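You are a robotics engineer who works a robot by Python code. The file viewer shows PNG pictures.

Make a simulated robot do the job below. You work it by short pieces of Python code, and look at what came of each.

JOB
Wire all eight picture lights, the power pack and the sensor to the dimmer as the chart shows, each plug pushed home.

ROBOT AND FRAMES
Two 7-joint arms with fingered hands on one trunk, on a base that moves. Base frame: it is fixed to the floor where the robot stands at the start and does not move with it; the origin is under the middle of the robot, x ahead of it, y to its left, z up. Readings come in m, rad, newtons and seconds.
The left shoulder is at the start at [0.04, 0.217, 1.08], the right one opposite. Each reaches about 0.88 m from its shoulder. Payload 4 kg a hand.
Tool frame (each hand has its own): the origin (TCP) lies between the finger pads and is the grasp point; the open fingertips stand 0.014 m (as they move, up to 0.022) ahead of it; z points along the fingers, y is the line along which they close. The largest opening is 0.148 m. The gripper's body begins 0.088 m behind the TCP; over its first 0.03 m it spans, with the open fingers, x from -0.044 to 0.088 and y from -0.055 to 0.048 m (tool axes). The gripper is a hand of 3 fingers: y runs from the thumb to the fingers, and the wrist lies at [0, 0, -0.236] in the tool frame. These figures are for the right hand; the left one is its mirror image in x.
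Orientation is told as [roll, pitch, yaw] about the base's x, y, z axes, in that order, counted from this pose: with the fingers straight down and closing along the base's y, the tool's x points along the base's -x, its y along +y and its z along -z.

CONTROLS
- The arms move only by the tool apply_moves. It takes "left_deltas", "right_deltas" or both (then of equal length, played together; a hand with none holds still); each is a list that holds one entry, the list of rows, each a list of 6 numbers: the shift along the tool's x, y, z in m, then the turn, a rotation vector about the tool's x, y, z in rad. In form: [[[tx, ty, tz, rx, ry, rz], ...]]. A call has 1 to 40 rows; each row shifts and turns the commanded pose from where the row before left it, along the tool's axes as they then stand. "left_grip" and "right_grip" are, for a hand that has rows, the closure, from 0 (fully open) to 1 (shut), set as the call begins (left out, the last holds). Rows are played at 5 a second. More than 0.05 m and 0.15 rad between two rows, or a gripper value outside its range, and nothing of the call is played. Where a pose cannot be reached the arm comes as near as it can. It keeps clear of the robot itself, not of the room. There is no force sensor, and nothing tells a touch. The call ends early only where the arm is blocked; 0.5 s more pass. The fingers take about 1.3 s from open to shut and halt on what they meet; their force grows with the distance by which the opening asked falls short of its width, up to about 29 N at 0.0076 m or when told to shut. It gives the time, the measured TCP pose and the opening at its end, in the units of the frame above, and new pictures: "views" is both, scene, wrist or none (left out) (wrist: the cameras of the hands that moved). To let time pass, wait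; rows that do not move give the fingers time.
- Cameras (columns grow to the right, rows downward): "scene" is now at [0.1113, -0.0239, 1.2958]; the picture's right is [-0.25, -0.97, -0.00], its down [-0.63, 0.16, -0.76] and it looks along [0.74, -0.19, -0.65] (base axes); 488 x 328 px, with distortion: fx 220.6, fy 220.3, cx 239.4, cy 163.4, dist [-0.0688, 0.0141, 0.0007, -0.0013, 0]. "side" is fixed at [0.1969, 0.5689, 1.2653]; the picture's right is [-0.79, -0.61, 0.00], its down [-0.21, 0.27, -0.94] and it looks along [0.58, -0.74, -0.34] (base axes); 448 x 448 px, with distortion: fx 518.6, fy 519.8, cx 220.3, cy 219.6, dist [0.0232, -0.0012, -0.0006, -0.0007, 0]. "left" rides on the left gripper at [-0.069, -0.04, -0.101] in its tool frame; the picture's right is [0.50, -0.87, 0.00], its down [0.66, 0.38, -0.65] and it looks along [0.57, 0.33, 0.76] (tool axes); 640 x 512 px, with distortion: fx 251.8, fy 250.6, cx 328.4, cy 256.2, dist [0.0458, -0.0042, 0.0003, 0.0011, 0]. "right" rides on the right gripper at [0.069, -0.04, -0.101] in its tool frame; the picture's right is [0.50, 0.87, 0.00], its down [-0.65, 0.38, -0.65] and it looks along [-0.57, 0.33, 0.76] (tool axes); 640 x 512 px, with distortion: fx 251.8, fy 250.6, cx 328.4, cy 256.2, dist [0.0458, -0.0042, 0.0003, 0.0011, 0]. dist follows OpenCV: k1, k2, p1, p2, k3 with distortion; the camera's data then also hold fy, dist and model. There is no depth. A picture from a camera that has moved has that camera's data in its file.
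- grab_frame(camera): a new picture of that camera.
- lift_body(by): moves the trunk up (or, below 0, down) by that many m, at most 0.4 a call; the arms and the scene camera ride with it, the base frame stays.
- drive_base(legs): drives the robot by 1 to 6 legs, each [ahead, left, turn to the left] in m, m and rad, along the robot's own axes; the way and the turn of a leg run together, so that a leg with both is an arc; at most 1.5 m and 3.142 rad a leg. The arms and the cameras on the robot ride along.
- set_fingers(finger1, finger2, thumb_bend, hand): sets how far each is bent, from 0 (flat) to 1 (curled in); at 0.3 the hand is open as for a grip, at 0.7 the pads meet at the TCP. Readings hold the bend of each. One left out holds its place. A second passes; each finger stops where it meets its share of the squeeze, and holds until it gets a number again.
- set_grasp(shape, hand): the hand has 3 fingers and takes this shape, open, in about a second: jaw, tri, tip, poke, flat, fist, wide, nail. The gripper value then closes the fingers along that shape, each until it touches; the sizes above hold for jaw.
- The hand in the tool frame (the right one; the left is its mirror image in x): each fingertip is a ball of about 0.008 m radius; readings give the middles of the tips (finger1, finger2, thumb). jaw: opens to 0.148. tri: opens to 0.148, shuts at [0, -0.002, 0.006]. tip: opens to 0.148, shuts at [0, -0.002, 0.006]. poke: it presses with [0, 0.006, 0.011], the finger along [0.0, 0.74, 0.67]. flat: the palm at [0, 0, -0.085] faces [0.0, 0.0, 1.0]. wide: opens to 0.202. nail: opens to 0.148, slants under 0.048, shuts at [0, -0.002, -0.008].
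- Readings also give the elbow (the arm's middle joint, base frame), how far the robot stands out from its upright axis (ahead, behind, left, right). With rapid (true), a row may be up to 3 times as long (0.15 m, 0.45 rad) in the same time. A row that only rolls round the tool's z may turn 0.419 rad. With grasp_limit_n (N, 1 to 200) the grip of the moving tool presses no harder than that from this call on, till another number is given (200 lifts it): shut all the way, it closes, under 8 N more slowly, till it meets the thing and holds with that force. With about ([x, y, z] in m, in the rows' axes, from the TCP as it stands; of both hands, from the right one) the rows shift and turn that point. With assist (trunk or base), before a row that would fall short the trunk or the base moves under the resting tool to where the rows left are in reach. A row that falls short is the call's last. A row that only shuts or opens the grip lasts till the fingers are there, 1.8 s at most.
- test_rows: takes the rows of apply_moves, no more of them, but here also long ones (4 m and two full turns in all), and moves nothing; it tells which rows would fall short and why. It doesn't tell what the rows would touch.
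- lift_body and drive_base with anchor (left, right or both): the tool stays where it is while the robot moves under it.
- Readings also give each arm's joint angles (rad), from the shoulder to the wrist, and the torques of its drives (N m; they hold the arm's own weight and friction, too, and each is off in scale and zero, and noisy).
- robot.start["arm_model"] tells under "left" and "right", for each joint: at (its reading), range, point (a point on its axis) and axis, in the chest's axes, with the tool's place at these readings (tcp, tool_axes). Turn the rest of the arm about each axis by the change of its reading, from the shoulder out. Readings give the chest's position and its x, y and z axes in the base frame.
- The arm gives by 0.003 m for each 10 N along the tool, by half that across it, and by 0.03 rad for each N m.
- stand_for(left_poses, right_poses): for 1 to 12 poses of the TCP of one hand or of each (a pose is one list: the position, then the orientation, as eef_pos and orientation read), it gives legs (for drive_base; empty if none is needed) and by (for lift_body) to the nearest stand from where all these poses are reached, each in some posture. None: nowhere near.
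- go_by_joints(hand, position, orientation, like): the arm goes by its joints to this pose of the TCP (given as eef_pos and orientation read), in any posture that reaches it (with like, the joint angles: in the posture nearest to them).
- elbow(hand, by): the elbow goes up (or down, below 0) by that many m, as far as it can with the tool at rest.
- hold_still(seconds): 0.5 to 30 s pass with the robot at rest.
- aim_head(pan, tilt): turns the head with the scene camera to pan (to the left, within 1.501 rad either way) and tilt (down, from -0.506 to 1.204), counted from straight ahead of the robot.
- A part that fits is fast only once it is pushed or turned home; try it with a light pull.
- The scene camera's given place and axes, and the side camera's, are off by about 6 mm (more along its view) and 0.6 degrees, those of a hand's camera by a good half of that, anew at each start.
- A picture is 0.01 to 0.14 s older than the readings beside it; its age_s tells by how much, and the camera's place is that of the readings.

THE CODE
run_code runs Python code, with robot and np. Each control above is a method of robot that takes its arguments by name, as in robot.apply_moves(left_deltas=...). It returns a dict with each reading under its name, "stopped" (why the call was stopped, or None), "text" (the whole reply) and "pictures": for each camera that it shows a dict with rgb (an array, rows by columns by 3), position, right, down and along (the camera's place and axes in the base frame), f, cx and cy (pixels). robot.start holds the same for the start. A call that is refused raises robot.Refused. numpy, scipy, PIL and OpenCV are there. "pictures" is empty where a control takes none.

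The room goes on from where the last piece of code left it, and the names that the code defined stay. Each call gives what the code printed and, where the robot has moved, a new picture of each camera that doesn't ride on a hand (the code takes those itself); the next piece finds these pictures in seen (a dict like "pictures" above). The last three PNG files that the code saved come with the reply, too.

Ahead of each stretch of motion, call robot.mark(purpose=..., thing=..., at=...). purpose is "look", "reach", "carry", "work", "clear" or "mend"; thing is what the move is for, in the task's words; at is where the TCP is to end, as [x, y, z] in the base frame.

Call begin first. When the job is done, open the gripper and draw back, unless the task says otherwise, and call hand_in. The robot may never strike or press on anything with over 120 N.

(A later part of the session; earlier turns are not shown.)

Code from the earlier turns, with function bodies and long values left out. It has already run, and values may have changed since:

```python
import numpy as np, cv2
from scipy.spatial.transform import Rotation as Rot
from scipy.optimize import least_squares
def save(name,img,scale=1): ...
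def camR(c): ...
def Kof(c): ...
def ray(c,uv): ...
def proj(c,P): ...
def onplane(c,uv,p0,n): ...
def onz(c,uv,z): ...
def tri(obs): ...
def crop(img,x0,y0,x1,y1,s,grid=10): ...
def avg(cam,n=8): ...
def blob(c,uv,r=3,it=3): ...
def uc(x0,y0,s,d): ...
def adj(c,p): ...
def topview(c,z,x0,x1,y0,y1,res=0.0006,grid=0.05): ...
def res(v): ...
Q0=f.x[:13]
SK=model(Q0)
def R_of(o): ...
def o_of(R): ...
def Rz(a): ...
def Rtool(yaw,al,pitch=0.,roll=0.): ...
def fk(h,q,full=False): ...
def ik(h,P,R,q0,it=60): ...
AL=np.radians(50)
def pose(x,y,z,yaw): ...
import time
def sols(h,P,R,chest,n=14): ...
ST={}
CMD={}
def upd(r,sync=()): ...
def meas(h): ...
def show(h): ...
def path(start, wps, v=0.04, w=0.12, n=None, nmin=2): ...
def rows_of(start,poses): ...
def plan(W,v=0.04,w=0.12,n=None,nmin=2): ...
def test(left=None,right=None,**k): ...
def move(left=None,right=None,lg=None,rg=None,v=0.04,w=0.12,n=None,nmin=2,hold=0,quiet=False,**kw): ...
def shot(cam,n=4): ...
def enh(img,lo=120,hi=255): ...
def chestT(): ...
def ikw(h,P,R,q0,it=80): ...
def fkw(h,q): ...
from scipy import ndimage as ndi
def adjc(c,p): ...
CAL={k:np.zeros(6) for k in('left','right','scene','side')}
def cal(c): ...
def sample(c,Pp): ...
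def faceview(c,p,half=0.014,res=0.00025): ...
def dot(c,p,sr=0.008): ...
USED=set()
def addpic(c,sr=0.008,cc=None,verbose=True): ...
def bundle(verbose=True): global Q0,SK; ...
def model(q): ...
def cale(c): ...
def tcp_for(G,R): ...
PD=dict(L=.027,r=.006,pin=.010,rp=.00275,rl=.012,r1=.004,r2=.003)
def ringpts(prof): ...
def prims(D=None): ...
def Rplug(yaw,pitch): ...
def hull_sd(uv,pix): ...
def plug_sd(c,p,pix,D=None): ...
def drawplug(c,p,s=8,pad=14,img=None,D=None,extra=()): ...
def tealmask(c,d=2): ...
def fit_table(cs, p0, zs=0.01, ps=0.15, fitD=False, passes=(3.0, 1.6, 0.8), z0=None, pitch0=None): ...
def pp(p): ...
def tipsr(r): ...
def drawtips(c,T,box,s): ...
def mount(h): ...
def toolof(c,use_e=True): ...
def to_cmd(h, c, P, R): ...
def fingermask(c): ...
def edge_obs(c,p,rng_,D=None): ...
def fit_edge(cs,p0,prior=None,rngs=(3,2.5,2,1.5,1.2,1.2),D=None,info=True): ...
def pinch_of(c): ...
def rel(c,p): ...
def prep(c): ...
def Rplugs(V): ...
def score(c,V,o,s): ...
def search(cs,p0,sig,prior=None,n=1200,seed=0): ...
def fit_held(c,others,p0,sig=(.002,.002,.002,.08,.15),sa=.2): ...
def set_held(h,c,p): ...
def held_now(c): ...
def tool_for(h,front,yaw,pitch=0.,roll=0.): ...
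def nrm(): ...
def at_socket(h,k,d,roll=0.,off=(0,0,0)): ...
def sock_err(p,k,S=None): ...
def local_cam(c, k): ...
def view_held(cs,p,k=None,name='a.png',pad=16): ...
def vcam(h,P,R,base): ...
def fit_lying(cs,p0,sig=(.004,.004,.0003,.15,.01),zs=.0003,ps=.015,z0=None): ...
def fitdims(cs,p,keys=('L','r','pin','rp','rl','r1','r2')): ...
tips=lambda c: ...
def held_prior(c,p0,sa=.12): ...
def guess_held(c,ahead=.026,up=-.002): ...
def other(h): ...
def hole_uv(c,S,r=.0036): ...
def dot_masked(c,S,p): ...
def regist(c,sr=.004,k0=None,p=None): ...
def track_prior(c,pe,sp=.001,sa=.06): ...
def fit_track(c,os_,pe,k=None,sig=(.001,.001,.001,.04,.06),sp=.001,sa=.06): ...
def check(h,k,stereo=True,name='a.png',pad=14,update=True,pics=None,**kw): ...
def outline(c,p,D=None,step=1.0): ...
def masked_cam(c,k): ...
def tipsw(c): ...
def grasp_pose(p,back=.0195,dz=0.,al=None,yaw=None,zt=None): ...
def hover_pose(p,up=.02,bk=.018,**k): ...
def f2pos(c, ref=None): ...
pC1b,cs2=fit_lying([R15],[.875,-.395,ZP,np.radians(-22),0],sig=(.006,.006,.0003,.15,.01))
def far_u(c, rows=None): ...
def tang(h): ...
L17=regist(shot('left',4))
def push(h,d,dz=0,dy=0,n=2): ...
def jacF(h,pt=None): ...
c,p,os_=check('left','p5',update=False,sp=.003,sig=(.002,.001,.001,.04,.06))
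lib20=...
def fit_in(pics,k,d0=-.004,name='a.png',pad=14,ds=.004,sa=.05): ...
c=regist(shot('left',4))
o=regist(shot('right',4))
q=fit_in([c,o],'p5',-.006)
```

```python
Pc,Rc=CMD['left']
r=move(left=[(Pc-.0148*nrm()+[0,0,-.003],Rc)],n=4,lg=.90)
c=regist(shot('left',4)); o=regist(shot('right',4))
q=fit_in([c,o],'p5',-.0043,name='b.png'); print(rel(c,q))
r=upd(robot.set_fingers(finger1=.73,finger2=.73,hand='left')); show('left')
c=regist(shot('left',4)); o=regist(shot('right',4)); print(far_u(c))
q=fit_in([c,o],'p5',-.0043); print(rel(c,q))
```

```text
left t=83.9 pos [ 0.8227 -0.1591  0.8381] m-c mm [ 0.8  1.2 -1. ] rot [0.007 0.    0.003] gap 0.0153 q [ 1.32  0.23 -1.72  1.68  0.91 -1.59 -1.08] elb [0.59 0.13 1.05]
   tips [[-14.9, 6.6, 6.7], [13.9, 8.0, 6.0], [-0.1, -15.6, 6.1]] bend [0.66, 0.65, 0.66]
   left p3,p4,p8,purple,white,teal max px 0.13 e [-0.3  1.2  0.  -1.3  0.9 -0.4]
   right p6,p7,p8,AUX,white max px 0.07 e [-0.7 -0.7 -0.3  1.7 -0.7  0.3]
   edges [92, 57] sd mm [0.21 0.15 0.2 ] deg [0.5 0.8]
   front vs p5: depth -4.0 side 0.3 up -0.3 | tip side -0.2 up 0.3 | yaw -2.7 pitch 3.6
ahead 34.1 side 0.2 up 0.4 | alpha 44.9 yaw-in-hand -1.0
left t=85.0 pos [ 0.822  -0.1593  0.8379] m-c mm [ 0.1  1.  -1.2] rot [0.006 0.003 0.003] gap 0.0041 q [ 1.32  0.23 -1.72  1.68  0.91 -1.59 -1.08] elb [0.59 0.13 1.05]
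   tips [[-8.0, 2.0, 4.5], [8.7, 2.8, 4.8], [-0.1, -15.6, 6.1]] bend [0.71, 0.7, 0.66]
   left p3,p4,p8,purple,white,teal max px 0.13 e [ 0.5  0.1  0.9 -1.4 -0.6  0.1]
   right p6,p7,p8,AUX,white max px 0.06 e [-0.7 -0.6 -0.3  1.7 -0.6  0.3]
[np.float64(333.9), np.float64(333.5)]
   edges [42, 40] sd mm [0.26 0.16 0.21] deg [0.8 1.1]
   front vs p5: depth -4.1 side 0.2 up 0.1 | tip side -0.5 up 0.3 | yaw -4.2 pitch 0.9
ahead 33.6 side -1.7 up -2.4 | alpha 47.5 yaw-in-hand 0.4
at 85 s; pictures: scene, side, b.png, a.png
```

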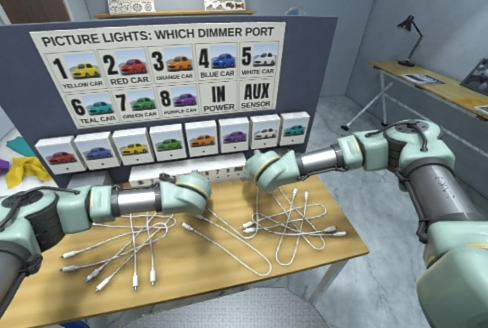

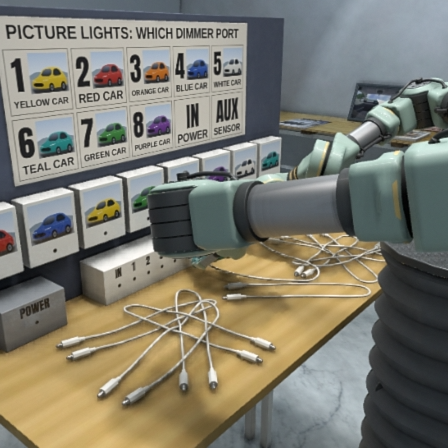

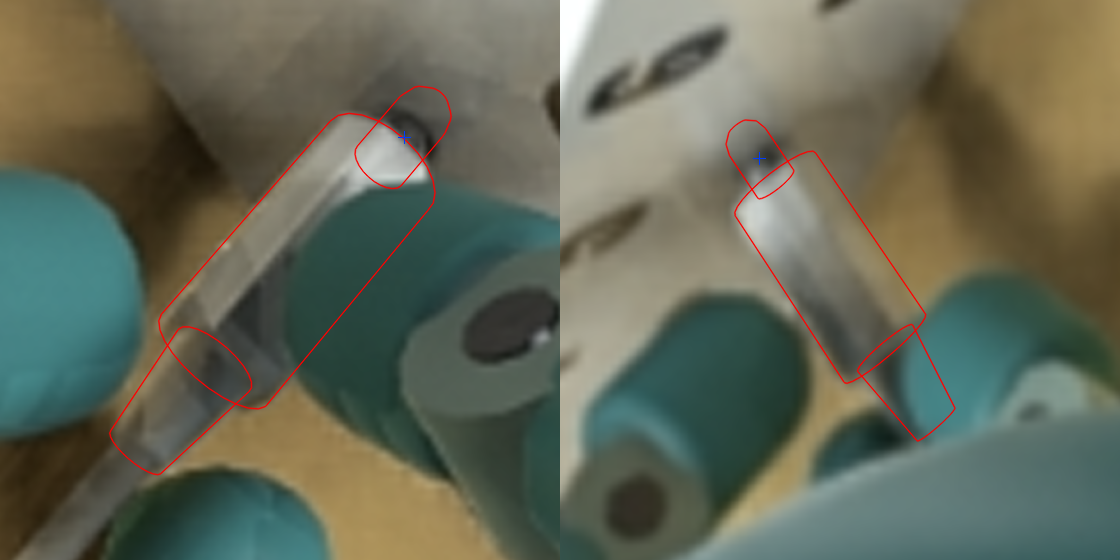

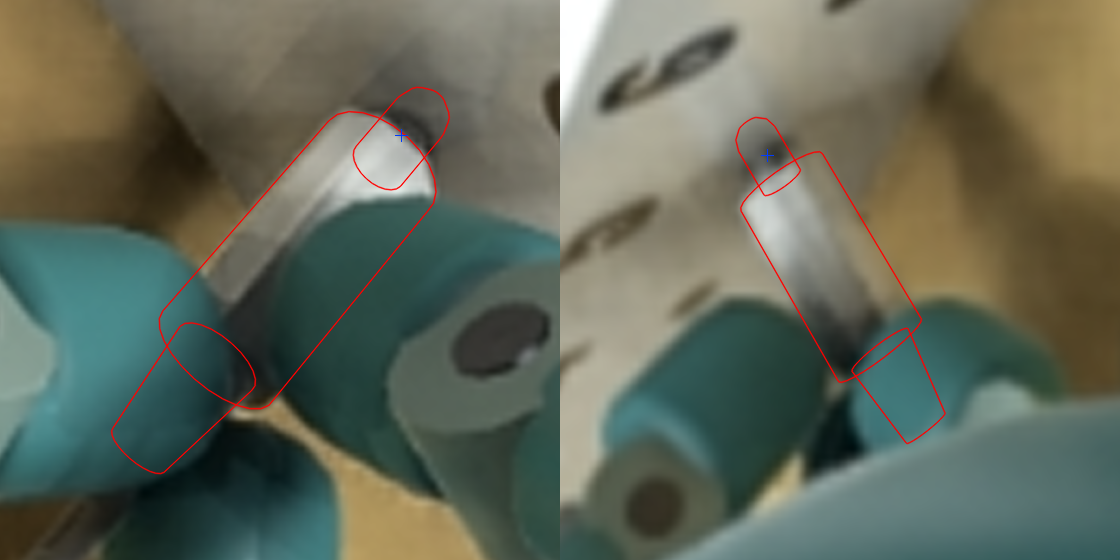

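```python
def force(h,t0):
    J=jacF(h)@nrm(); d=np.array(ST[h+'_joint torques'])-t0; w=1/np.array([.5,.4,.25,.3,.07,.07,.06])**2
    return round(float((J*d*w).sum()/(J*J*w).sum()),1)
t0=np.array(ST['left_joint torques']); print(t0)
Pc,Rc=CMD['left']
r=move(left=[(Pc+.003*nrm()+[0,0,-.002],Rc),(Pc+.013*nrm()+[0,0,-.0025],Rc)],n=6); print('F',force('left',t0))
c=regist(shot('left',4)); o=regist(shot('right',4)); print(far_u(c))
q=fit_in([c,o],'p5',-.003); print(rel(c,q))
```

```text
[18.51  0.9   5.91 -0.77 -1.27 -0.38 -0.19]
left t=86.8 pos [ 0.8288 -0.1597  0.8347] m-c mm [-6.1  1.  -1.9] rot [0.007 0.013 0.001] gap 0.0037 q [ 1.32  0.22 -1.72  1.63  0.91 -1.54 -1.12] elb [0.59 0.12 1.06]
   tips [[-8.6, 1.2, 3.9], [7.4, 0.3, 3.7], [-0.1, -15.6, 6.1]] bend [0.71, 0.71, 0.66]
F 12.6
   left p3,p4,p7,p8,purple,white,teal max px 0.16 e [ 0.1 -0.1  0.3  1.1  0.8  0.1]
   right p6,p7,p8,AUX,white max px 0.05 e [ 0.1  0.7  1.  -0.2  0.3  0.2]
[np.float64(335.2), np.float64(334.7)]
   edges [30, 14] sd mm [0.68 0.24 0.31] deg [1.4 1.7]
   front vs p5: depth -2.1 side 0.6 up -0.2 | tip side 0.5 up -0.2 | yaw -0.7 pitch 0.5
ahead 27.4 side -0.3 up -0.9 | alpha 47.3 yaw-in-hand -3.2
at 87 s; pictures: scene, side, a.png
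```

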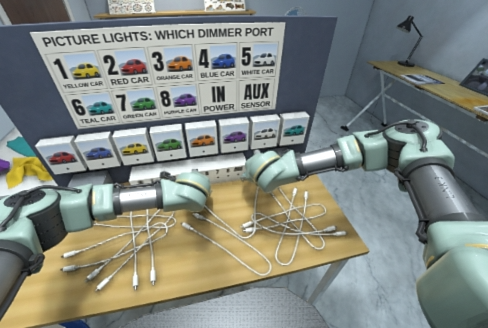

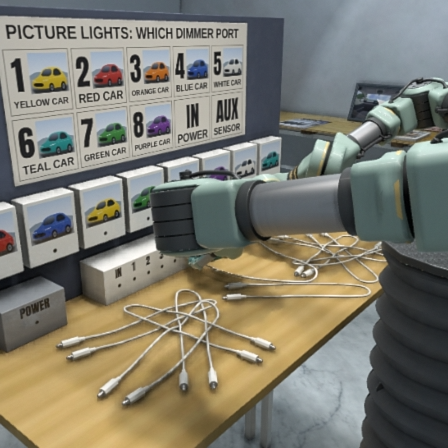

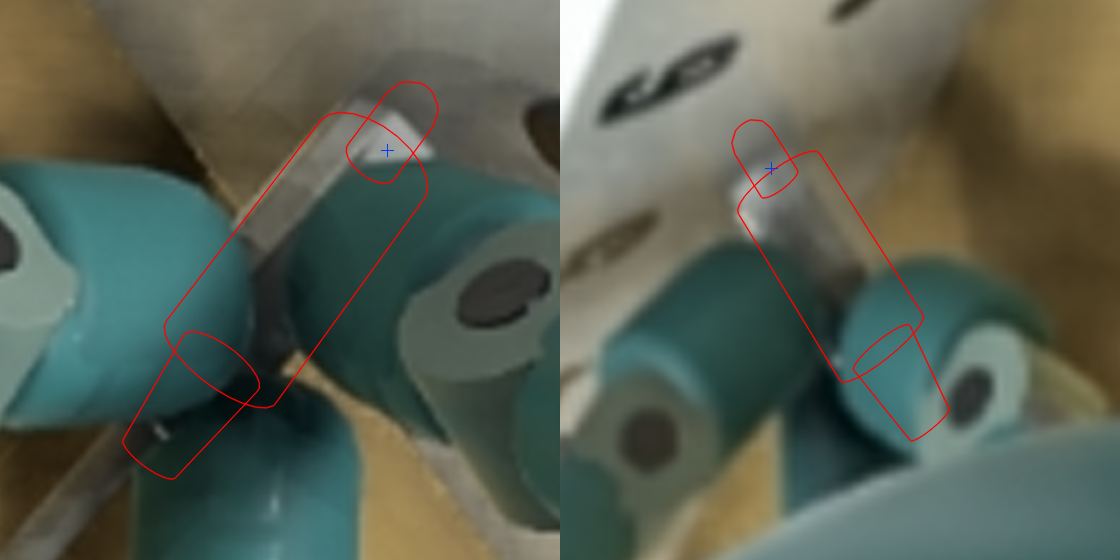

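```python
q=fit_in([c,o],'p5',0.,ds=.001); print(rel(c,q))
def rawcrop(c,P,half=.022,size=500):
    cc=cale(c); u=proj(cc,P); hw=half*cc['f']/((P-cc['position'])@cc['along']); s=size/2/hw
    im=cv2.warpAffine(c['rgb'],np.array([[s,0,size/2-s*u[0]],[0,s,size/2-s*u[1]]]),(size,size),flags=cv2.INTER_CUBIC).astype(float)
    lo,hi=np.percentile(im,[1,99.5]); return np.clip((im-lo)/(hi-lo)*255,0,255).astype(np.uint8)
save('b.png',np.hstack([rawcrop(x,SK['p5']-.006*nrm()) for x in(c,o)]))
```

```text
edges [29, 13] sd mm [1.   0.23 0.31] deg [1.2 1.6]
   front vs p5: depth -0.0 side 0.4 up -0.1 | tip side -0.3 up 0.2 | yaw -4.0 pitch 2.1
ahead 29.5 side -1.8 up -1.6 | alpha 45.6 yaw-in-hand 0.1
at 87 s; pictures: a.png, b.png
```

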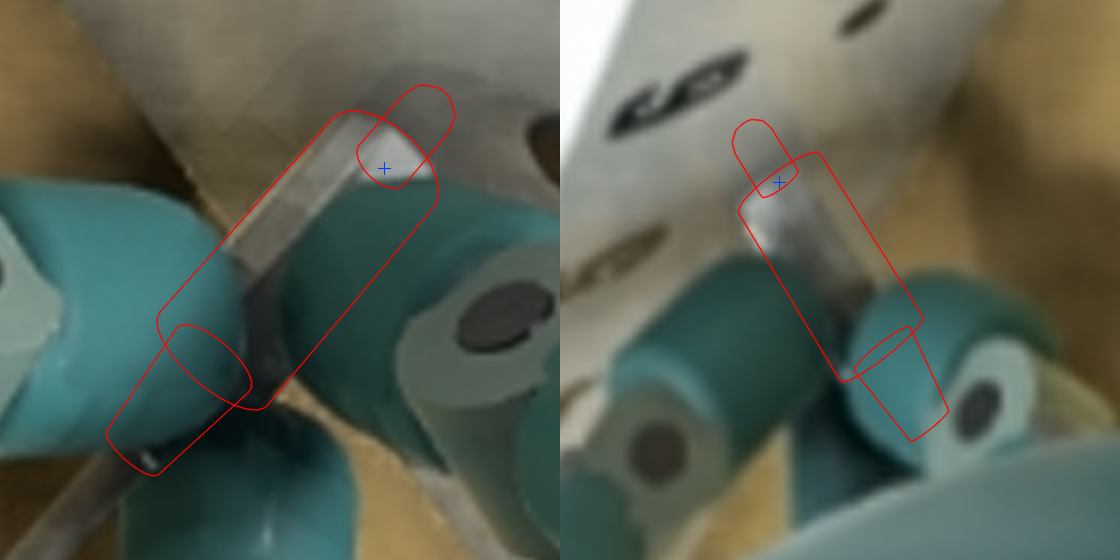

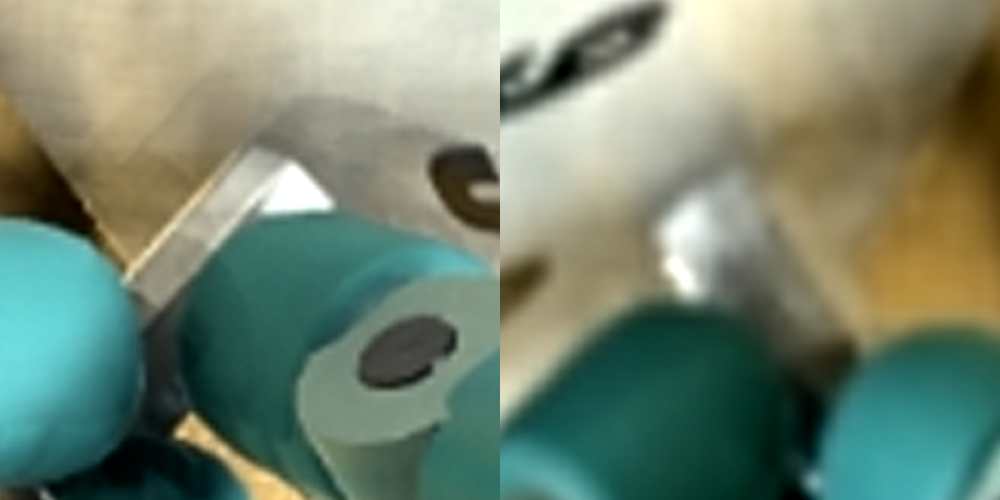

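```python
push('left',.004,dz=-.0005,n=2); print('F',force('left',t0))
c=regist(shot('left',4)); o=regist(shot('right',4)); q=fit_in([c,o],'p5',0.,ds=.0015,name=None)
push('left',-.014,dz=.002,n=4); print('F',force('left',t0))
c=regist(shot('left',4)); o=regist(shot('right',4)); q=fit_in([c,o],'p5',0.,ds=.0015,name=None)
USED.add('p5')
Pc,Rc=CMD['left']
robot.mark(purpose='clear',thing='plug in port 5',at=list(map(float,Pc-.02*nrm()+[0,0,.03])))
r=move(left=[(Pc-.004*nrm()+[0,0,.002],Rc),(Pc-.02*nrm()+[0,0,.03],Rc)],lg=.78,n=5)
c=regist(shot('left',4)); o=regist(shot('right',4)); q=fit_in([c,o],'p5',0.,ds=.003)
```

```text
left t=87.5 pos [ 0.8291 -0.1601  0.8349] m-c mm [-9.8  0.7 -1.2] rot [ 0.002  0.016 -0.   ] gap 0.0039 q [ 1.32  0.22 -1.72  1.63  0.91 -1.53 -1.13] elb [0.59 0.12 1.06]
   tips [[-8.6, 1.2, 3.9], [7.4, 0.3, 3.7], [-0.1, -15.6, 6.1]] bend [0.71, 0.71, 0.66]
F 15.7
   left p3,p4,p7,p8,purple,white,teal max px 0.17 e [-0.  -0.1  0.4  1.1  0.8  0. ]
   right p6,p7,p8,AUX,white max px 0.06 e [ 0.1  0.3 -0.7 -1.4 -0.7  0.6]
   edges [28, 15] sd mm [1.5  0.22 0.27] deg [1.3 1.5]
   front vs p5: depth -0.0 side 0.4 up -0.2 | tip side 0.4 up -0.1 | yaw -0.5 pitch 0.9
left t=88.9 pos [ 0.8269 -0.1594  0.8385] m-c mm [2.  1.  0.4] rot [ 0.005 -0.004  0.003] gap 0.0063 q [ 1.32  0.23 -1.72  1.66  0.9  -1.58 -1.09] elb [0.59 0.13 1.05]
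   tips [[-5.8, 4.8, 5.2], [6.6, 5.3, 5.5], [0.6, -16.0, 6.0]] bend [0.7, 0.7, 0.66]
F -7.5
   left p3,p4,p7,p8,AUX,purple,white,teal max px 0.20 e [ 0.5 -0.1  0.3  0.6  1.  -0.3]
   right p6,p7,p8,AUX,white max px 0.08 e [ 0.1  0.8 -0.4  0.4  0.1  1.2]
   edges [40, 21] sd mm [0.46 0.23 0.35] deg [1.  1.4]
   front vs p5: depth -0.0 side 0.2 up -0.1 | tip side -1.1 up 0.0 | yaw -7.9 pitch 0.7
left t=90.5 pos [ 0.8056 -0.1583  0.8682] m-c mm [0.7 1.6 0.1] rot [0.006 0.    0.004] gap 0.0323 q [ 1.36  0.25 -1.7   1.78  1.   -1.7  -1.02] elb [0.59 0.13 1.07]
   tips [[-20.9, 11.3, 5.6], [20.2, 12.2, 5.8], [-0.2, -24.0, 6.0]] bend [0.61, 0.61, 0.62]
   left p3,p4,p8,AUX,orange,purple max px 2.12 e [ 0.1  0.8  0.5 -0.5 -2.7 -1. ]
   right p3,p4,p6,p7,p8,AUX,white max px 0.07 e [ 0.1  0.7 -0.4  0.4  0.   1.3]
   edges [107, 71] sd mm [0.2  0.15 0.2 ] deg [0.4 0.6]
   front vs p5: depth -0.8 side -0.0 up -0.5 | tip side -0.3 up 0.1 | yaw -1.8 pitch 3.4
at 91 s; pictures: scene, side, a.png
```

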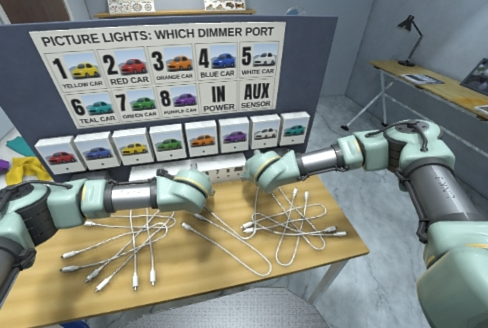

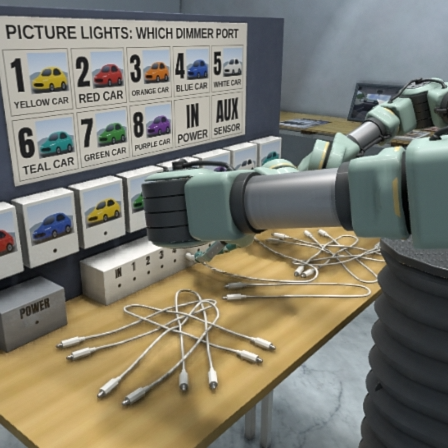

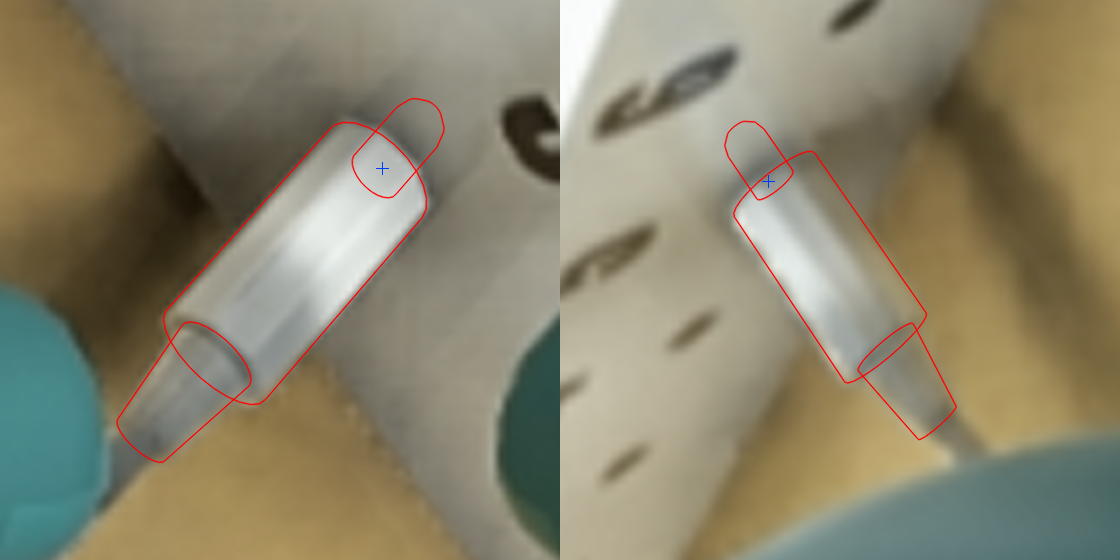

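```python
_regist=regist
def regist(c,sr=.004,k0=None,p=None,quiet=True):
    cc=cal(c); o={}
    for k in SK:
        if k in USED: continue
        if p is not None and (SK[k]-cc['position'])@cc['along']>.02 and np.min(plug_sd(cc,p,hole_uv(cc,SK[k],.006)))<1:
            if k==k0 and np.mean(np.min(plug_sd(cc,p,hole_uv(cc,SK[k])),0)>1.2)>.45: o[k]=dot_masked(cc,SK[k],p)
            continue
        u=dot(cc,SK[k],sr)
        if u is not None: o[k]=u
    c['e']=np.zeros(6); drop=[]
    while o:
        Pp=np.array([SK[k] for k in o]); U=np.array(list(o.values()))
        f=least_squares(lambda e:np.r_[((proj(adjc(c,CAL[c['cam']]+e),Pp)-U)/.12).ravel(),e[:3]/.0008,e[3:]/.002],np.zeros(6),x_scale=1e-3,loss='cauchy',f_scale=2.5)
        r=np.abs(f.fun[:-6]).reshape(-1,2).max(1)*.12; c['e']=f.x
        if r.max()<.45: break
        k=list(o)[int(r.argmax())]; o.pop(k); drop.append(k); c['e']=np.zeros(6)
    c['obs']=o
    print('  ',c['cam'],','.join(o),'dropped',drop,'e',np.round(c['e']*1e3,1)); return c
c=regist(shot('left',10)); o=regist(shot('right',10))
for cs_ in([c],[o],[c,o]): q=fit_in(cs_,'p5',0.,ds=.003)
save('b.png',np.hstack([rawcrop(x,SK['p5']-.004*nrm(),.014) for x in(c,o)]))
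```

```text
left p3,p4,p8,AUX,orange dropped ['purple'] e [-0.4  0.7  0.6 -0.7  0.1  0.2]
   right p3,p4,p6,p7,p8,AUX,white dropped [] e [ 0.1  0.7 -0.4  0.5  0.1  1.3]
   edges [107] sd mm [0.41 0.25 0.4 ] deg [1.1 2.2]
   front vs p5: depth -0.7 side -0.0 up -0.5 | tip side -0.3 up 0.2 | yaw -1.4 pitch 4.3
   edges [68] sd mm [0.61 0.44 0.31] deg [2.4 1.5]
   front vs p5: depth -0.5 side -0.1 up -0.3 | tip side 0.1 up 0.0 | yaw 1.1 pitch 1.9
   edges [109, 70] sd mm [0.2  0.15 0.2 ] deg [0.4 0.6]
   front vs p5: depth -0.8 side -0.0 up -0.5 | tip side -0.3 up 0.1 | yaw -1.9 pitch 3.5
at 91 s; pictures: a.png, b.png
```

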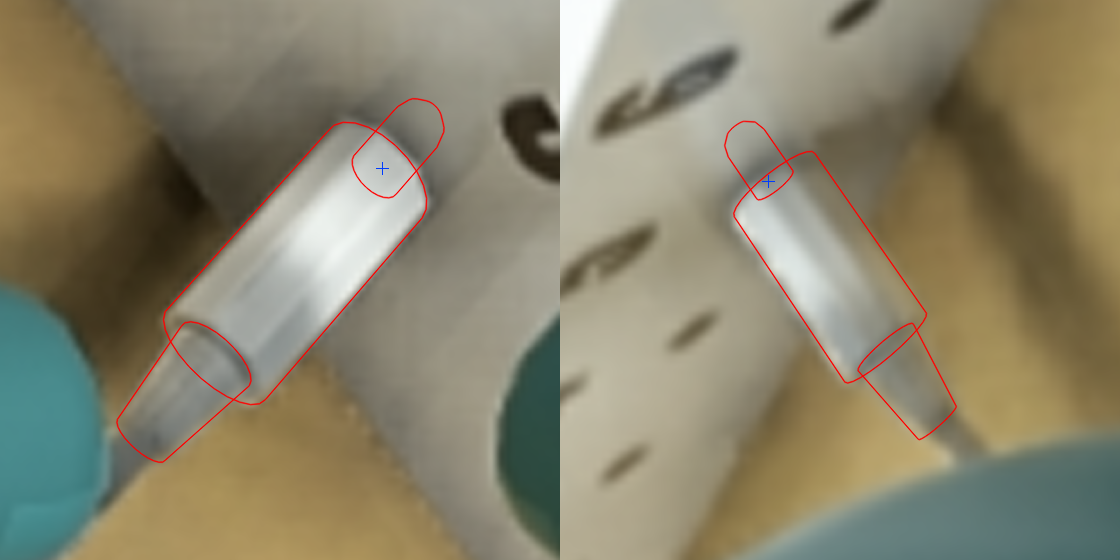

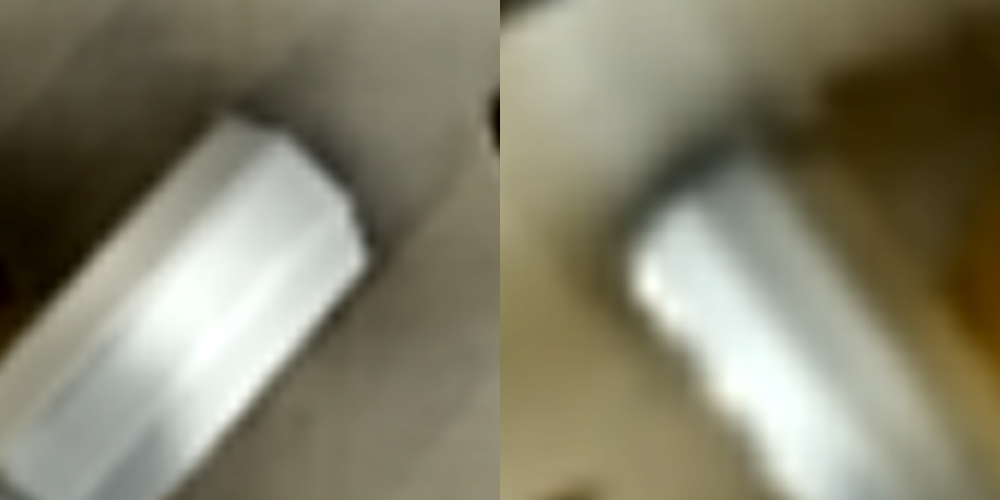

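```python
lib21=r'''
def mk(purpose,thing,P): robot.mark(purpose=purpose,thing=thing,at=[float(x) for x in P])
def G_(h): return 'lg' if h=='left' else 'rg'
def squeeze(h,b=.73):
    r=upd(robot.set_fingers(finger1=b,finger2=b,hand=h)); print('   tips',np.round(1e3*np.array(ST[h+'_fingertips']),1).tolist())
def defl(c): return round(float(abs(np.mean(far_u(c))-330.)),1)
def grab(h,p,c,thing,back=.0205,dz=-.001,zt=None,pitch=0.,yaw=None,purpose='reach',via=.014):
    if pitch:
        X=Rplug(p[3],p[4])[:,0]; R=Rtool(p[3],AL,pitch); P=p[:3]-back*X+[0,0,dz]-R@[0,.0074,.006]
    else: P,R=grasp_pose(p,back,dz,zt=zt,yaw=yaw)
    Pc,Rc=to_cmd(h,c,P,R); mk(purpose,thing,Pc)
    move(**{h:[(Pc+[0,0,via]-.002*Rz(p[3])[:,0],Rc),(Pc,Rc)],G_(h):.905},v=.008,grasp_limit_n=200,quiet=True)
    c1=regist(shot(h,3)); q,cs1=fit_lying([c1],p,sig=(.0015,.0015,.0003,.06,.01),z0=zt,ps=.015 if not pitch else .2); print('  before squeeze: defl',defl(c1),rel(c1,q))
    squeeze(h); c2=regist(shot(h,3)); q[:3]+=.002*Rz(q[3])[:,0]
    q2,cs2=fit_held(c2,[],q,sig=(.0015,.0015,.0015,.05,.04),sa=.05); print('  after squeeze: defl',defl(c2)); set_held(h,c2,q2); show(h)
    save('a.png',np.hstack([drawplug(cs1[0],q,pad=14),drawplug(cs2[0],q2,pad=14)]),.75)
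    return c2,q2
'''
open('lib.py','a').write(lib21); exec(lib21)
def held_prior(c,p0,sa=.12):
    G,R=pinch_of(c)
    def pr(v):
        X=Rplug(v[3],v[4])[:,0]; d=v[:3]-G; a=d@X; e=d-a*X; up=np.cross(R[:,0],X)
        return np.array([e@R[:,0]/.0008,(e@up+.003)/.002,(a-.02)/.004,(v[3]-p0[3])/sa,(v[4]-p0[4])/sa])
    return pr
pC1b,cs2=fit_lying([o],pC1b,sig=(.003,.003,.0003,.1,.01))
Hr=hover_pose(pC1b); Hl=(np.array([.785,-.17,.95]),Rtool(np.radians(-15),AL))
mk('reach','plug for the white car light',Hr[0])
r=move(left=[Hl],right=[Hr],lg=0.0,v=.018)
c=regist(shot('right',4))
pC1b,cs2=fit_lying([c],pC1b,sig=(.002,.002,.0003,.05,.01))
save('a.png',drawplug(cs2[0],pC1b,pad=40))
```

```text
edges [112] sd mm [0.27 0.09 0.32] deg [0.4 0.7]
front [ 0.8758 -0.3988  0.8055] yaw -26.0 pitch -0.1
left t=92.5 pos [ 0.7847 -0.1708  0.9495] m-c mm [-0.3 -0.8 -0.5] rot [0.005 0.003 0.004] gap 0.1471 q [ 1.5   0.31 -1.63  1.95  1.12 -1.68 -1.14] elb [0.6  0.16 1.12]
   tips [[-70.5, 40.7, 6.0], [71.4, 41.4, 6.2], [-0.5, -82.7, 6.6]] bend [0.3, 0.3, 0.3]
right t=92.5 pos [ 0.8434 -0.384   0.8338] m-c mm [ 1.2 -1.6 -1.2] rot [ 0.005 -0.001  0.007] gap 0.0299 q [ 1.46  0.57 -1.93  1.74  1.   -1.66 -0.69] elb [ 0.56 -0.54  1.1 ]
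   tips [[18.9, 11.1, 5.9], [-19.6, 12.0, 5.8], [0.1, -23.6, 5.7]] bend [0.62, 0.62, 0.62]
   right p8,AUX,purple,white,SENSOR dropped [] e [ 0.   0.3 -0.3 -0.2 -1.3  0.4]
   edges [116] sd mm [0.32 0.09 0.31] deg [0.4 0.7]
front [ 0.8756 -0.3989  0.8057] yaw -26.1 pitch 0.1
at 93 s; pictures: scene, side, a.png
```

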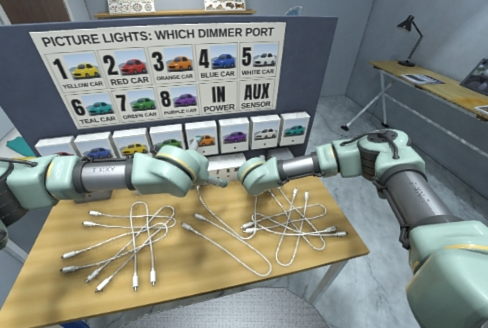

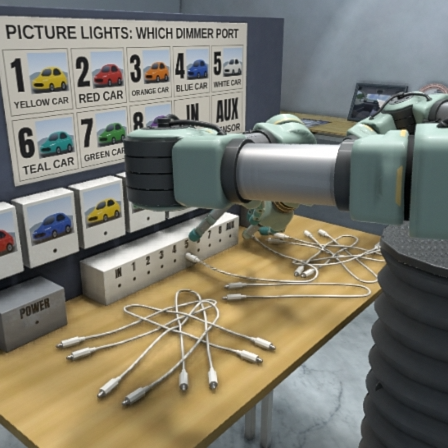

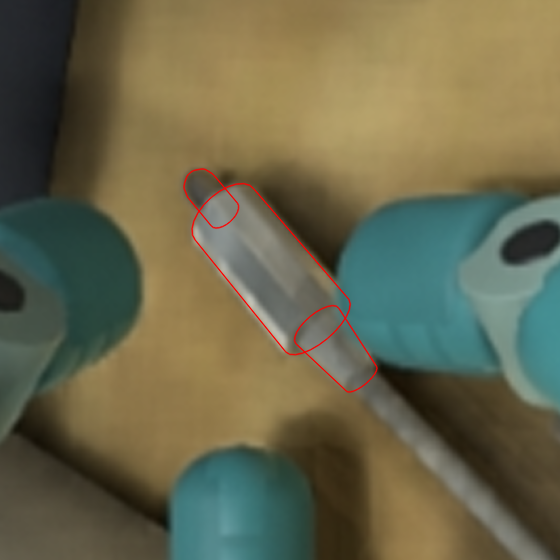

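```python
c,q=grab('right',pC1b,c,'plug for the white car light',dz=-.0015)
```

```text
right AUX,purple dropped [] e [ 0.7 -0.2 -0.1  0.5  0.2 -0.8]
   edges [74] sd mm [0.35 0.1  0.32] deg [0.5 0.7]
front [ 0.8769 -0.3986  0.8056] yaw -26.0 pitch 0.1
  before squeeze: defl 2.4 ahead 21.9 side 0.1 up -2.1 | alpha 49.9 yaw-in-hand -0.1
   tips [[10.9, 3.5, 6.0], [-11.1, 2.1, 6.4], [-0.6, -15.3, 6.0]]
   right AUX,purple dropped [] e [-0.4 -0.6 -0.4  0.5 -0.7  0.1]
   edges [23] sd mm [3.44 1.48 1.49] deg [1.8 2.5]
front [ 0.8789 -0.3972  0.8108] yaw -23.2 pitch 1.6 | ahead 21.3 side -1.3 up 2.1 | alpha 48.4 yaw-in-hand -2.9
  after squeeze: defl 5.1
right t=95.1 pos [ 0.857  -0.3888  0.8155] m-c mm [-0.2  0.6  0.3] rot [ 0.002 -0.     0.007] gap 0.0061 q [ 1.42  0.55 -1.93  1.65  0.96 -1.6  -0.74] elb [ 0.57 -0.53  1.09]
   tips [[10.9, 3.5, 6.0], [-11.1, 2.1, 6.4], [-0.6, -15.3, 6.0]] bend [0.68, 0.68, 0.66]
at 95 s; pictures: scene, side, a.png
```

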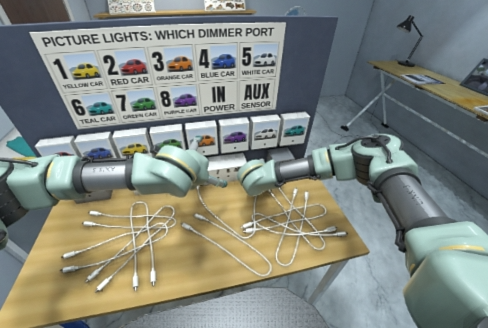

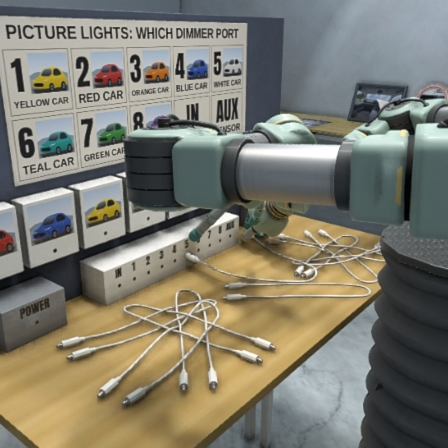

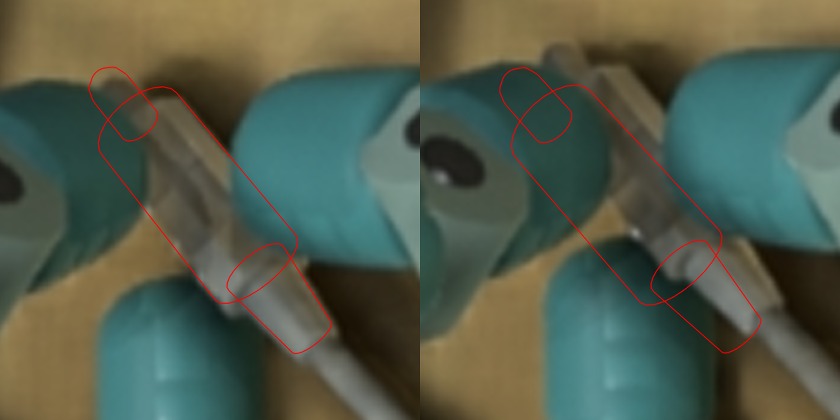

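```python
lib22=r'''
def prep(c):
    if 'gx' in c: return
    a=c['rgb'].astype(np.float32); t=((a[...,1]+a[...,2])/2-a[...,0])/(a[...,1]+8); teal=ndi.binary_opening((t>.11)&(a[...,1]>a[...,2]-4-.04*a[...,1]))
    fm=ndi.binary_dilation(teal,iterations=2)
    if c.get('own'): fm[236:300,305:356]&=~(teal[236:300,305:356]&False)|~fm[236:300,305:356]|_near(c)[236:300,305:356]
    c['fm']=fm; c['fl']=a
    I=a.mean(2); ch=(a[...,0]-a[...,2])/(a[...,0]+a[...,2]+16)
    F=np.stack([np.log(I+15)*95,ch*260],-1); c['F']=F.astype(np.float32); c['gx']={}
    for s in(1.6,.8):
        c['gx'][s]=np.concatenate([ndi.gaussian_filter(F,(s,s,0),order=(0,1,0)),ndi.gaussian_filter(F,(s,s,0),order=(1,0,0))],-1).astype(np.float32)*(s+.4)
    c['wood']=np.clip(((a[...,0]-a[...,2])/(a[...,0]+8)-.27)/.1,0,1).astype(np.float32)
    c['grey']=(np.clip((.33-(a[...,0]-a[...,2])/(a[...,0]+8))/.12,0,1)*~teal).astype(np.float32)
    c['vis']=ndi.gaussian_filter((~c['fm']).astype(np.float32),.6)
def _near(c):
    # picture area of the two fingers that lie before a held plug
    P,R=c['tool']; m=np.zeros(c['rgb'].shape[:2],np.uint8)
    for i in(0,2):
        t=c['tips'][i]; rad=np.r_[t[:2]/np.linalg.norm(t[:2]),0]
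        for a in np.linspace(0,1,5):
            w=P+R@(t+a*(rad*.015+[0,0,-.018])); u=proj(c,w); cv2.circle(m,(int(u[0]),int(u[1])),int(.0115*c['f']/np.linalg.norm(w-c['position'])),1,-1)
    return m>0
def score(c,V,o,s):
    R=Rplugs(V); ins=o[:,:3].copy(); ins[:,1:]*=np.where(o[:,7:8]==0,.78,.55); ins[:,0]-=np.where(o[:,7]==2,.0012,0)
    ins[:,0]=np.where(o[:,7]==0,np.clip(ins[:,0],-PD['L']+.0015,-.0015),ins[:,0])
    def px(Q): return proj(c,(V[:,None,:3]+np.einsum('nij,mj->nmi',R,Q)).reshape(-1,3)).reshape(len(V),-1,2).astype(np.float32)
    u=px(o[:,:3]); ui=px(ins); rm=lambda im,u:cv2.remap(im,u[...,0],u[...,1],cv2.INTER_LINEAR)
    G=rm(c['gx'][s],u); g=np.hypot(G[...,0]*o[:,5]+G[...,2]*o[:,6],G[...,1]*o[:,5]+G[...,3]*o[:,6]); t=np.hypot(G[...,2]*o[:,5]-G[...,0]*o[:,6],G[...,3]*o[:,5]-G[...,1]*o[:,6])
    e=np.clip(g-t,0,None); e=e/(e+10); vis=rm(c['vis'],u); uo=(u+o[:,5:7]*(1.2+s)).astype(np.float32)
    w=o[:,8]*np.where(o[:,7]==2,1.6,1)
    return ((e*vis+.15*(1-vis)-.7*rm(c['wood'],ui)+.35*(rm(c['grey'],ui)-rm(c['grey'],uo)))*w).sum(1)
def edge_obs(c,p,rng_,D=None):
    prep(c); o=outline(c,p,D); H,W=c['fm'].shape
    o=o[(o[:,3]>5)&(o[:,3]<W-6)&(o[:,4]>5)&(o[:,4]<H-6)]
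    if len(o): o=o[~c['fm'][np.round(o[:,4]).astype(int),np.round(o[:,3]).astype(int)]]
    if not len(o): return o,np.zeros((0,2)),np.zeros(0)
    s=np.arange(-rng_-.75,rng_+.76,.25); tg=np.c_[-o[:,6],o[:,5]]; pr=0
    for k in(-.8,0,.8):
        X=(o[:,None,3:5]+k*tg[:,None]+s[None,:,None]*o[:,None,5:7]).astype(np.float32)
        pr=pr+cv2.remap(c['fl'],X[...,0],X[...,1],cv2.INTER_CUBIC)/3
    d=(pr[:,4:]-pr[:,:-4])*(150/(pr.mean((1,2))+20))[:,None,None]; sm=s[2:-2]
    g=np.sqrt((d.mean(2))**2*.5+(d[...,0]-d[...,2])**2*1.5)
    X=o[:,None,3:5]+sm[None,:,None]*o[:,None,5:7]; bad=c['fm'][np.clip(np.round(X[...,1]).astype(int),0,H-1),np.clip(np.round(X[...,0]).astype(int),0,W-1)]
    loc=np.zeros_like(g,bool); loc[:,1:-1]=(g[:,1:-1]>=g[:,:-2])&(g[:,1:-1]>g[:,2:])
    sc=np.where(loc&~bad,np.minimum(g,40)*np.exp(-.5*(sm/(rng_*.8))**2),0); j=np.clip(sc.argmax(1),1,len(sm)-2); I=np.arange(len(o))
    a,b,c_=g[I,j-1],g[I,j],g[I,j+1]; off=sm[j]+.25*np.clip(.5*(a-c_)/(a-2*b+c_-1e-9),-.5,.5)
    w=np.clip((b-4)/12,0,1)*(sc.max(1)>0)*np.sqrt(o[:,8])*np.where(o[:,7]==2,1.5,1.)
    k=w>0; return o[k],o[k,3:5]+off[k,None]*o[k,5:7],w[k]
def cale(c):
    cc=adjc(c,CAL[c['cam']]+c.get('e',0))
    if 'tips' in c: cc['tool']=toolof(c); cc['own']=bool(np.abs(c['tips'][:2,0]).mean()<.016)
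    return cc
'''
open('lib.py','a').write(lib22); exec(lib22)
t=time.time()
g0=guess_held(c,.02,-.0035)
q,cs=fit_held(c,[],g0,sig=(.002,.002,.002,.05,.04),sa=.05); print(time.time()-t)
q2,cs2=fit_held(L17,[],guess_held(L17,.02,-.0035),sig=(.002,.002,.002,.05,.04),sa=.05)
save('a.png',np.hstack([drawplug(cs[0],q,pad=14),drawplug(cs[0],q,pad=14,img=(cs[0]['rgb']*np.where(cs[0]['fm'],.4,1.5)[...,None]).clip(0,255).astype(np.uint8)),drawplug(cs2[0],q2,pad=14)]),.8)
```

```text
edges [64] sd mm [0.77 0.16 0.79] deg [0.8 1.3]
front [ 0.8781 -0.4003  0.8057] yaw -27.3 pitch 1.7 | ahead 21.7 side 0.3 up -3.1 | alpha 48.4 yaw-in-hand 1.2
3.217456340789795
   edges [71] sd mm [0.43 0.53 0.66] deg [0.8 1.1]
front [ 0.824  -0.1932  0.8045] yaw -10.6 pitch 1.9 | ahead 19.7 side -1.2 up -3.3 | alpha 47.9 yaw-in-hand -1.9
at 95 s; pictures: a.png
```

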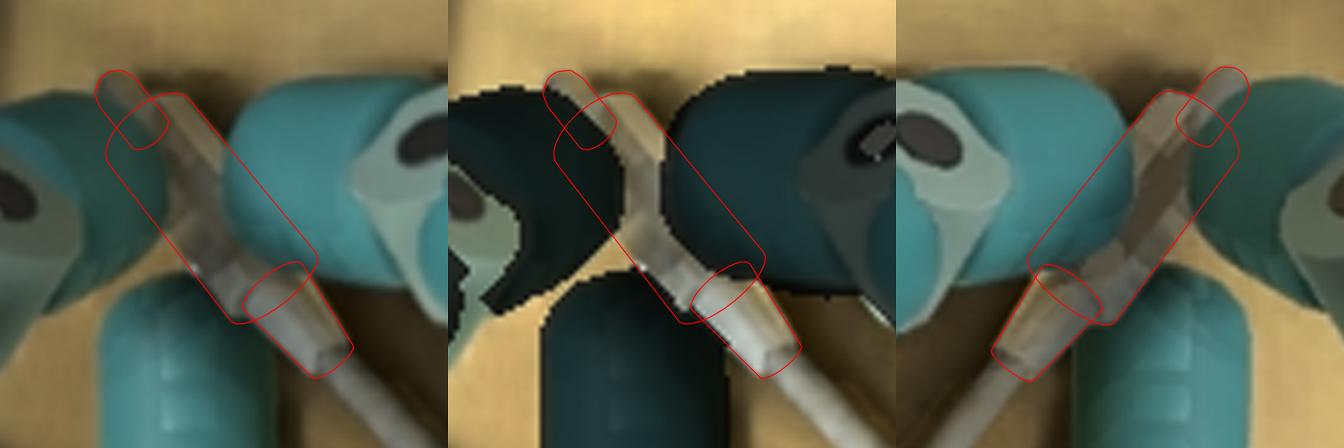

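```python
src=lib22[lib22.index('def prep'):lib22.index('def _near')].replace("fm[236:300,305:356]&=~(teal[236:300,305:356]&False)|~fm[236:300,305:356]|_near(c)[236:300,305:356]","fm[236:300,305:356]&=_near(c)[236:300,305:356]")
exec(src); open('lib.py','a').write(src)
lib23=r'''
def blend(R0,R1,a): return R0@Rot.from_rotvec(Rot.from_matrix(R0.T@R1).as_rotvec()*a).as_matrix()
def carry(h,k,c,thing,vias=(),d=.0145,v=.022,oth=None,og=None,pre=.02):
    B=to_cmd(h,c,*at_socket(h,k,d)); mk('carry',thing,B[0]); Pc,Rc=CMD[h]
    W=[(np.array(P,float),blend(Rc,B[1],a)) for P,a in vias]+[(B[0]-pre*nrm(),B[1]),B]
    a={h:W}
    if oth is not None:
        a[other(h)]=oth
        if og is not None: a[G_(other(h))]=og
    move(**a,v=v)
'''
open('lib.py','a').write(lib23); exec(lib23)
set_held('right',c,q); Pc,Rc=CMD['right']
carry('right','white',c,'plug to the white car light',vias=[(Pc+[-.008,0,.025],0),(Pc+[-.025,-.008,.08],.6)])
c,p,os_=check('right','white',sp=.0015,sig=(.0015,.0015,.0015,.05,.08)); print(defl(c))
```

```text
right t=97.5 pos [ 0.8502 -0.4086  0.9311] m-c mm [-2.4 -1.3 -0.4] rot [ 0.    -0.002  0.002] gap 0.0077 q [ 1.67  0.85 -1.92  1.88  0.98 -1.15 -1.4 ] elb [ 0.5  -0.62  1.17]
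   tips [[11.1, 4.7, 7.1], [-10.7, 4.1, 6.0], [-0.6, -15.3, 6.0]] bend [0.67, 0.68, 0.66]
   right purple,SENSOR dropped [] e [-0.4 -0.1 -0.4  0.  -0.4 -0.6]
   left p3,p4,p6,p7,p8,AUX,orange,purple,white,SENSOR dropped [] e [-0.3  1.2 -0.   0.7 -1.   0. ]
 expected   front vs white: depth -15.8 side -1.9 up -0.9 | tip side -1.9 up -0.9 | yaw -0.2 pitch 0.2
   edges [78, 38] sd mm [0.17 0.12 0.18] deg [0.5 0.8]
   ahead 22.6 side 0.3 up -3.3 | alpha 49.0 yaw-in-hand 0.0
 seen       front vs white: depth -15.7 side -1.8 up -2.8 | tip side -1.6 up -2.8 | yaw 1.0 pitch -0.5
3.5
at 99 s; pictures: scene, side, a.png
```

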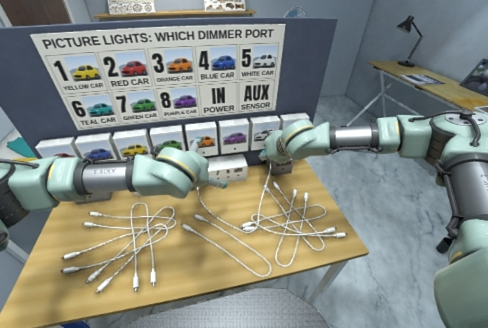

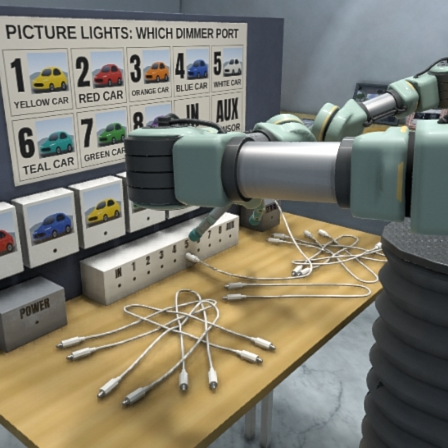

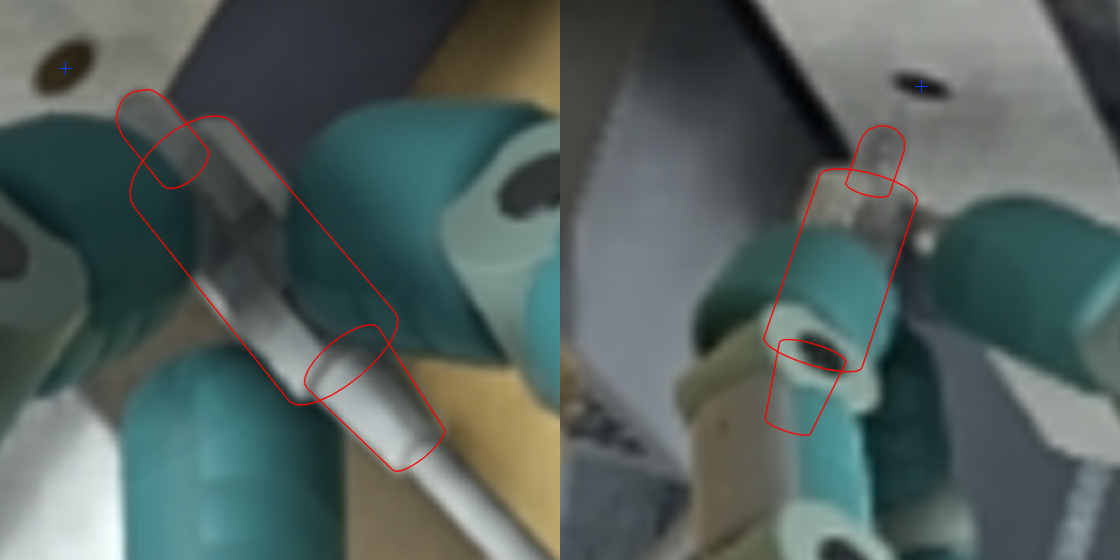

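```python
lib24=r'''
def align(h,k,c,thing,d=.0112,**kw):
    B=to_cmd(h,c,*at_socket(h,k,d)); mk('work',thing,at_socket(h,k,0)[0]); move(**{h:[B]},n=2,quiet=True)
    c,p,os_=check(h,k,**kw); print('  defl',defl(c)); return c,p,os_
def tip_err(p,k):
    X=Rplug(p[3],p[4])[:,0]; return Rz(Q0[3]).T@(p[:3]+X*PD['pin']-SK[k])
T0={}
def enter(h,k,p,travel=.0105,down=.0016,fix=True):
    e=tip_err(p,k); B=Rz(Q0[3]); Pc,Rc=CMD[h]; T0[h]=np.array(ST[h+'_joint torques'])
    A=Pc-B@np.array([0,e[1],e[2]])*fix+nrm()*max(0,-e[0]-.0003)*.6
    E=Pc-B@np.array([0,e[1],e[2]])*fix+nrm()*(-e[0]+travel)-[0,0,down]
    ps=[(A,Rc)]+[(A+(E-A)*a-np.array([0,0,-down])*(a-a*a),Rc) for a in(.2,.4,.6,.8,.93,1.)]
    r=upd(robot.apply_moves(**{h+'_deltas':[rows_of(CMD[h],ps)]})); CMD[h]=ps[-1]; show(h); print('  F',force(h,T0[h]))
    c=regist(shot(h,3)); o=regist(shot(other(h),3)); q=fit_in([c,o],k,-.0058,ds=.002); print('  defl',defl(c),rel(c,q)); return c,q,o
'''
open('lib.py','a').write(lib24); exec(lib24)
c,p,os_=align('right','white',c,'plug into the white car light')
```

```text
right purple,white,SENSOR dropped [] e [ 0.3 -0.8  0.2 -0.5 -0.1 -0.6]
   left p3,p4,p6,p7,p8,AUX,orange,purple,white,teal,SENSOR dropped [] e [-0.3  1.2 -0.   0.7 -1.3 -0.1]
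 expected   front vs white: depth -9.8 side -0.2 up -0.9 | tip side -0.2 up -0.9 | yaw 0.0 pitch -0.1
   edges [62, 24] sd mm [0.29 0.18 0.25] deg [0.9 1.5]
   ahead 22.0 side 0.6 up -3.9 | alpha 49.2 yaw-in-hand -0.8
 seen       front vs white: depth -10.6 side -0.6 up -1.6 | tip side -0.4 up -1.6 | yaw 0.9 pitch -0.2
  defl 2.3
at 101 s; pictures: scene, side, a.png
```

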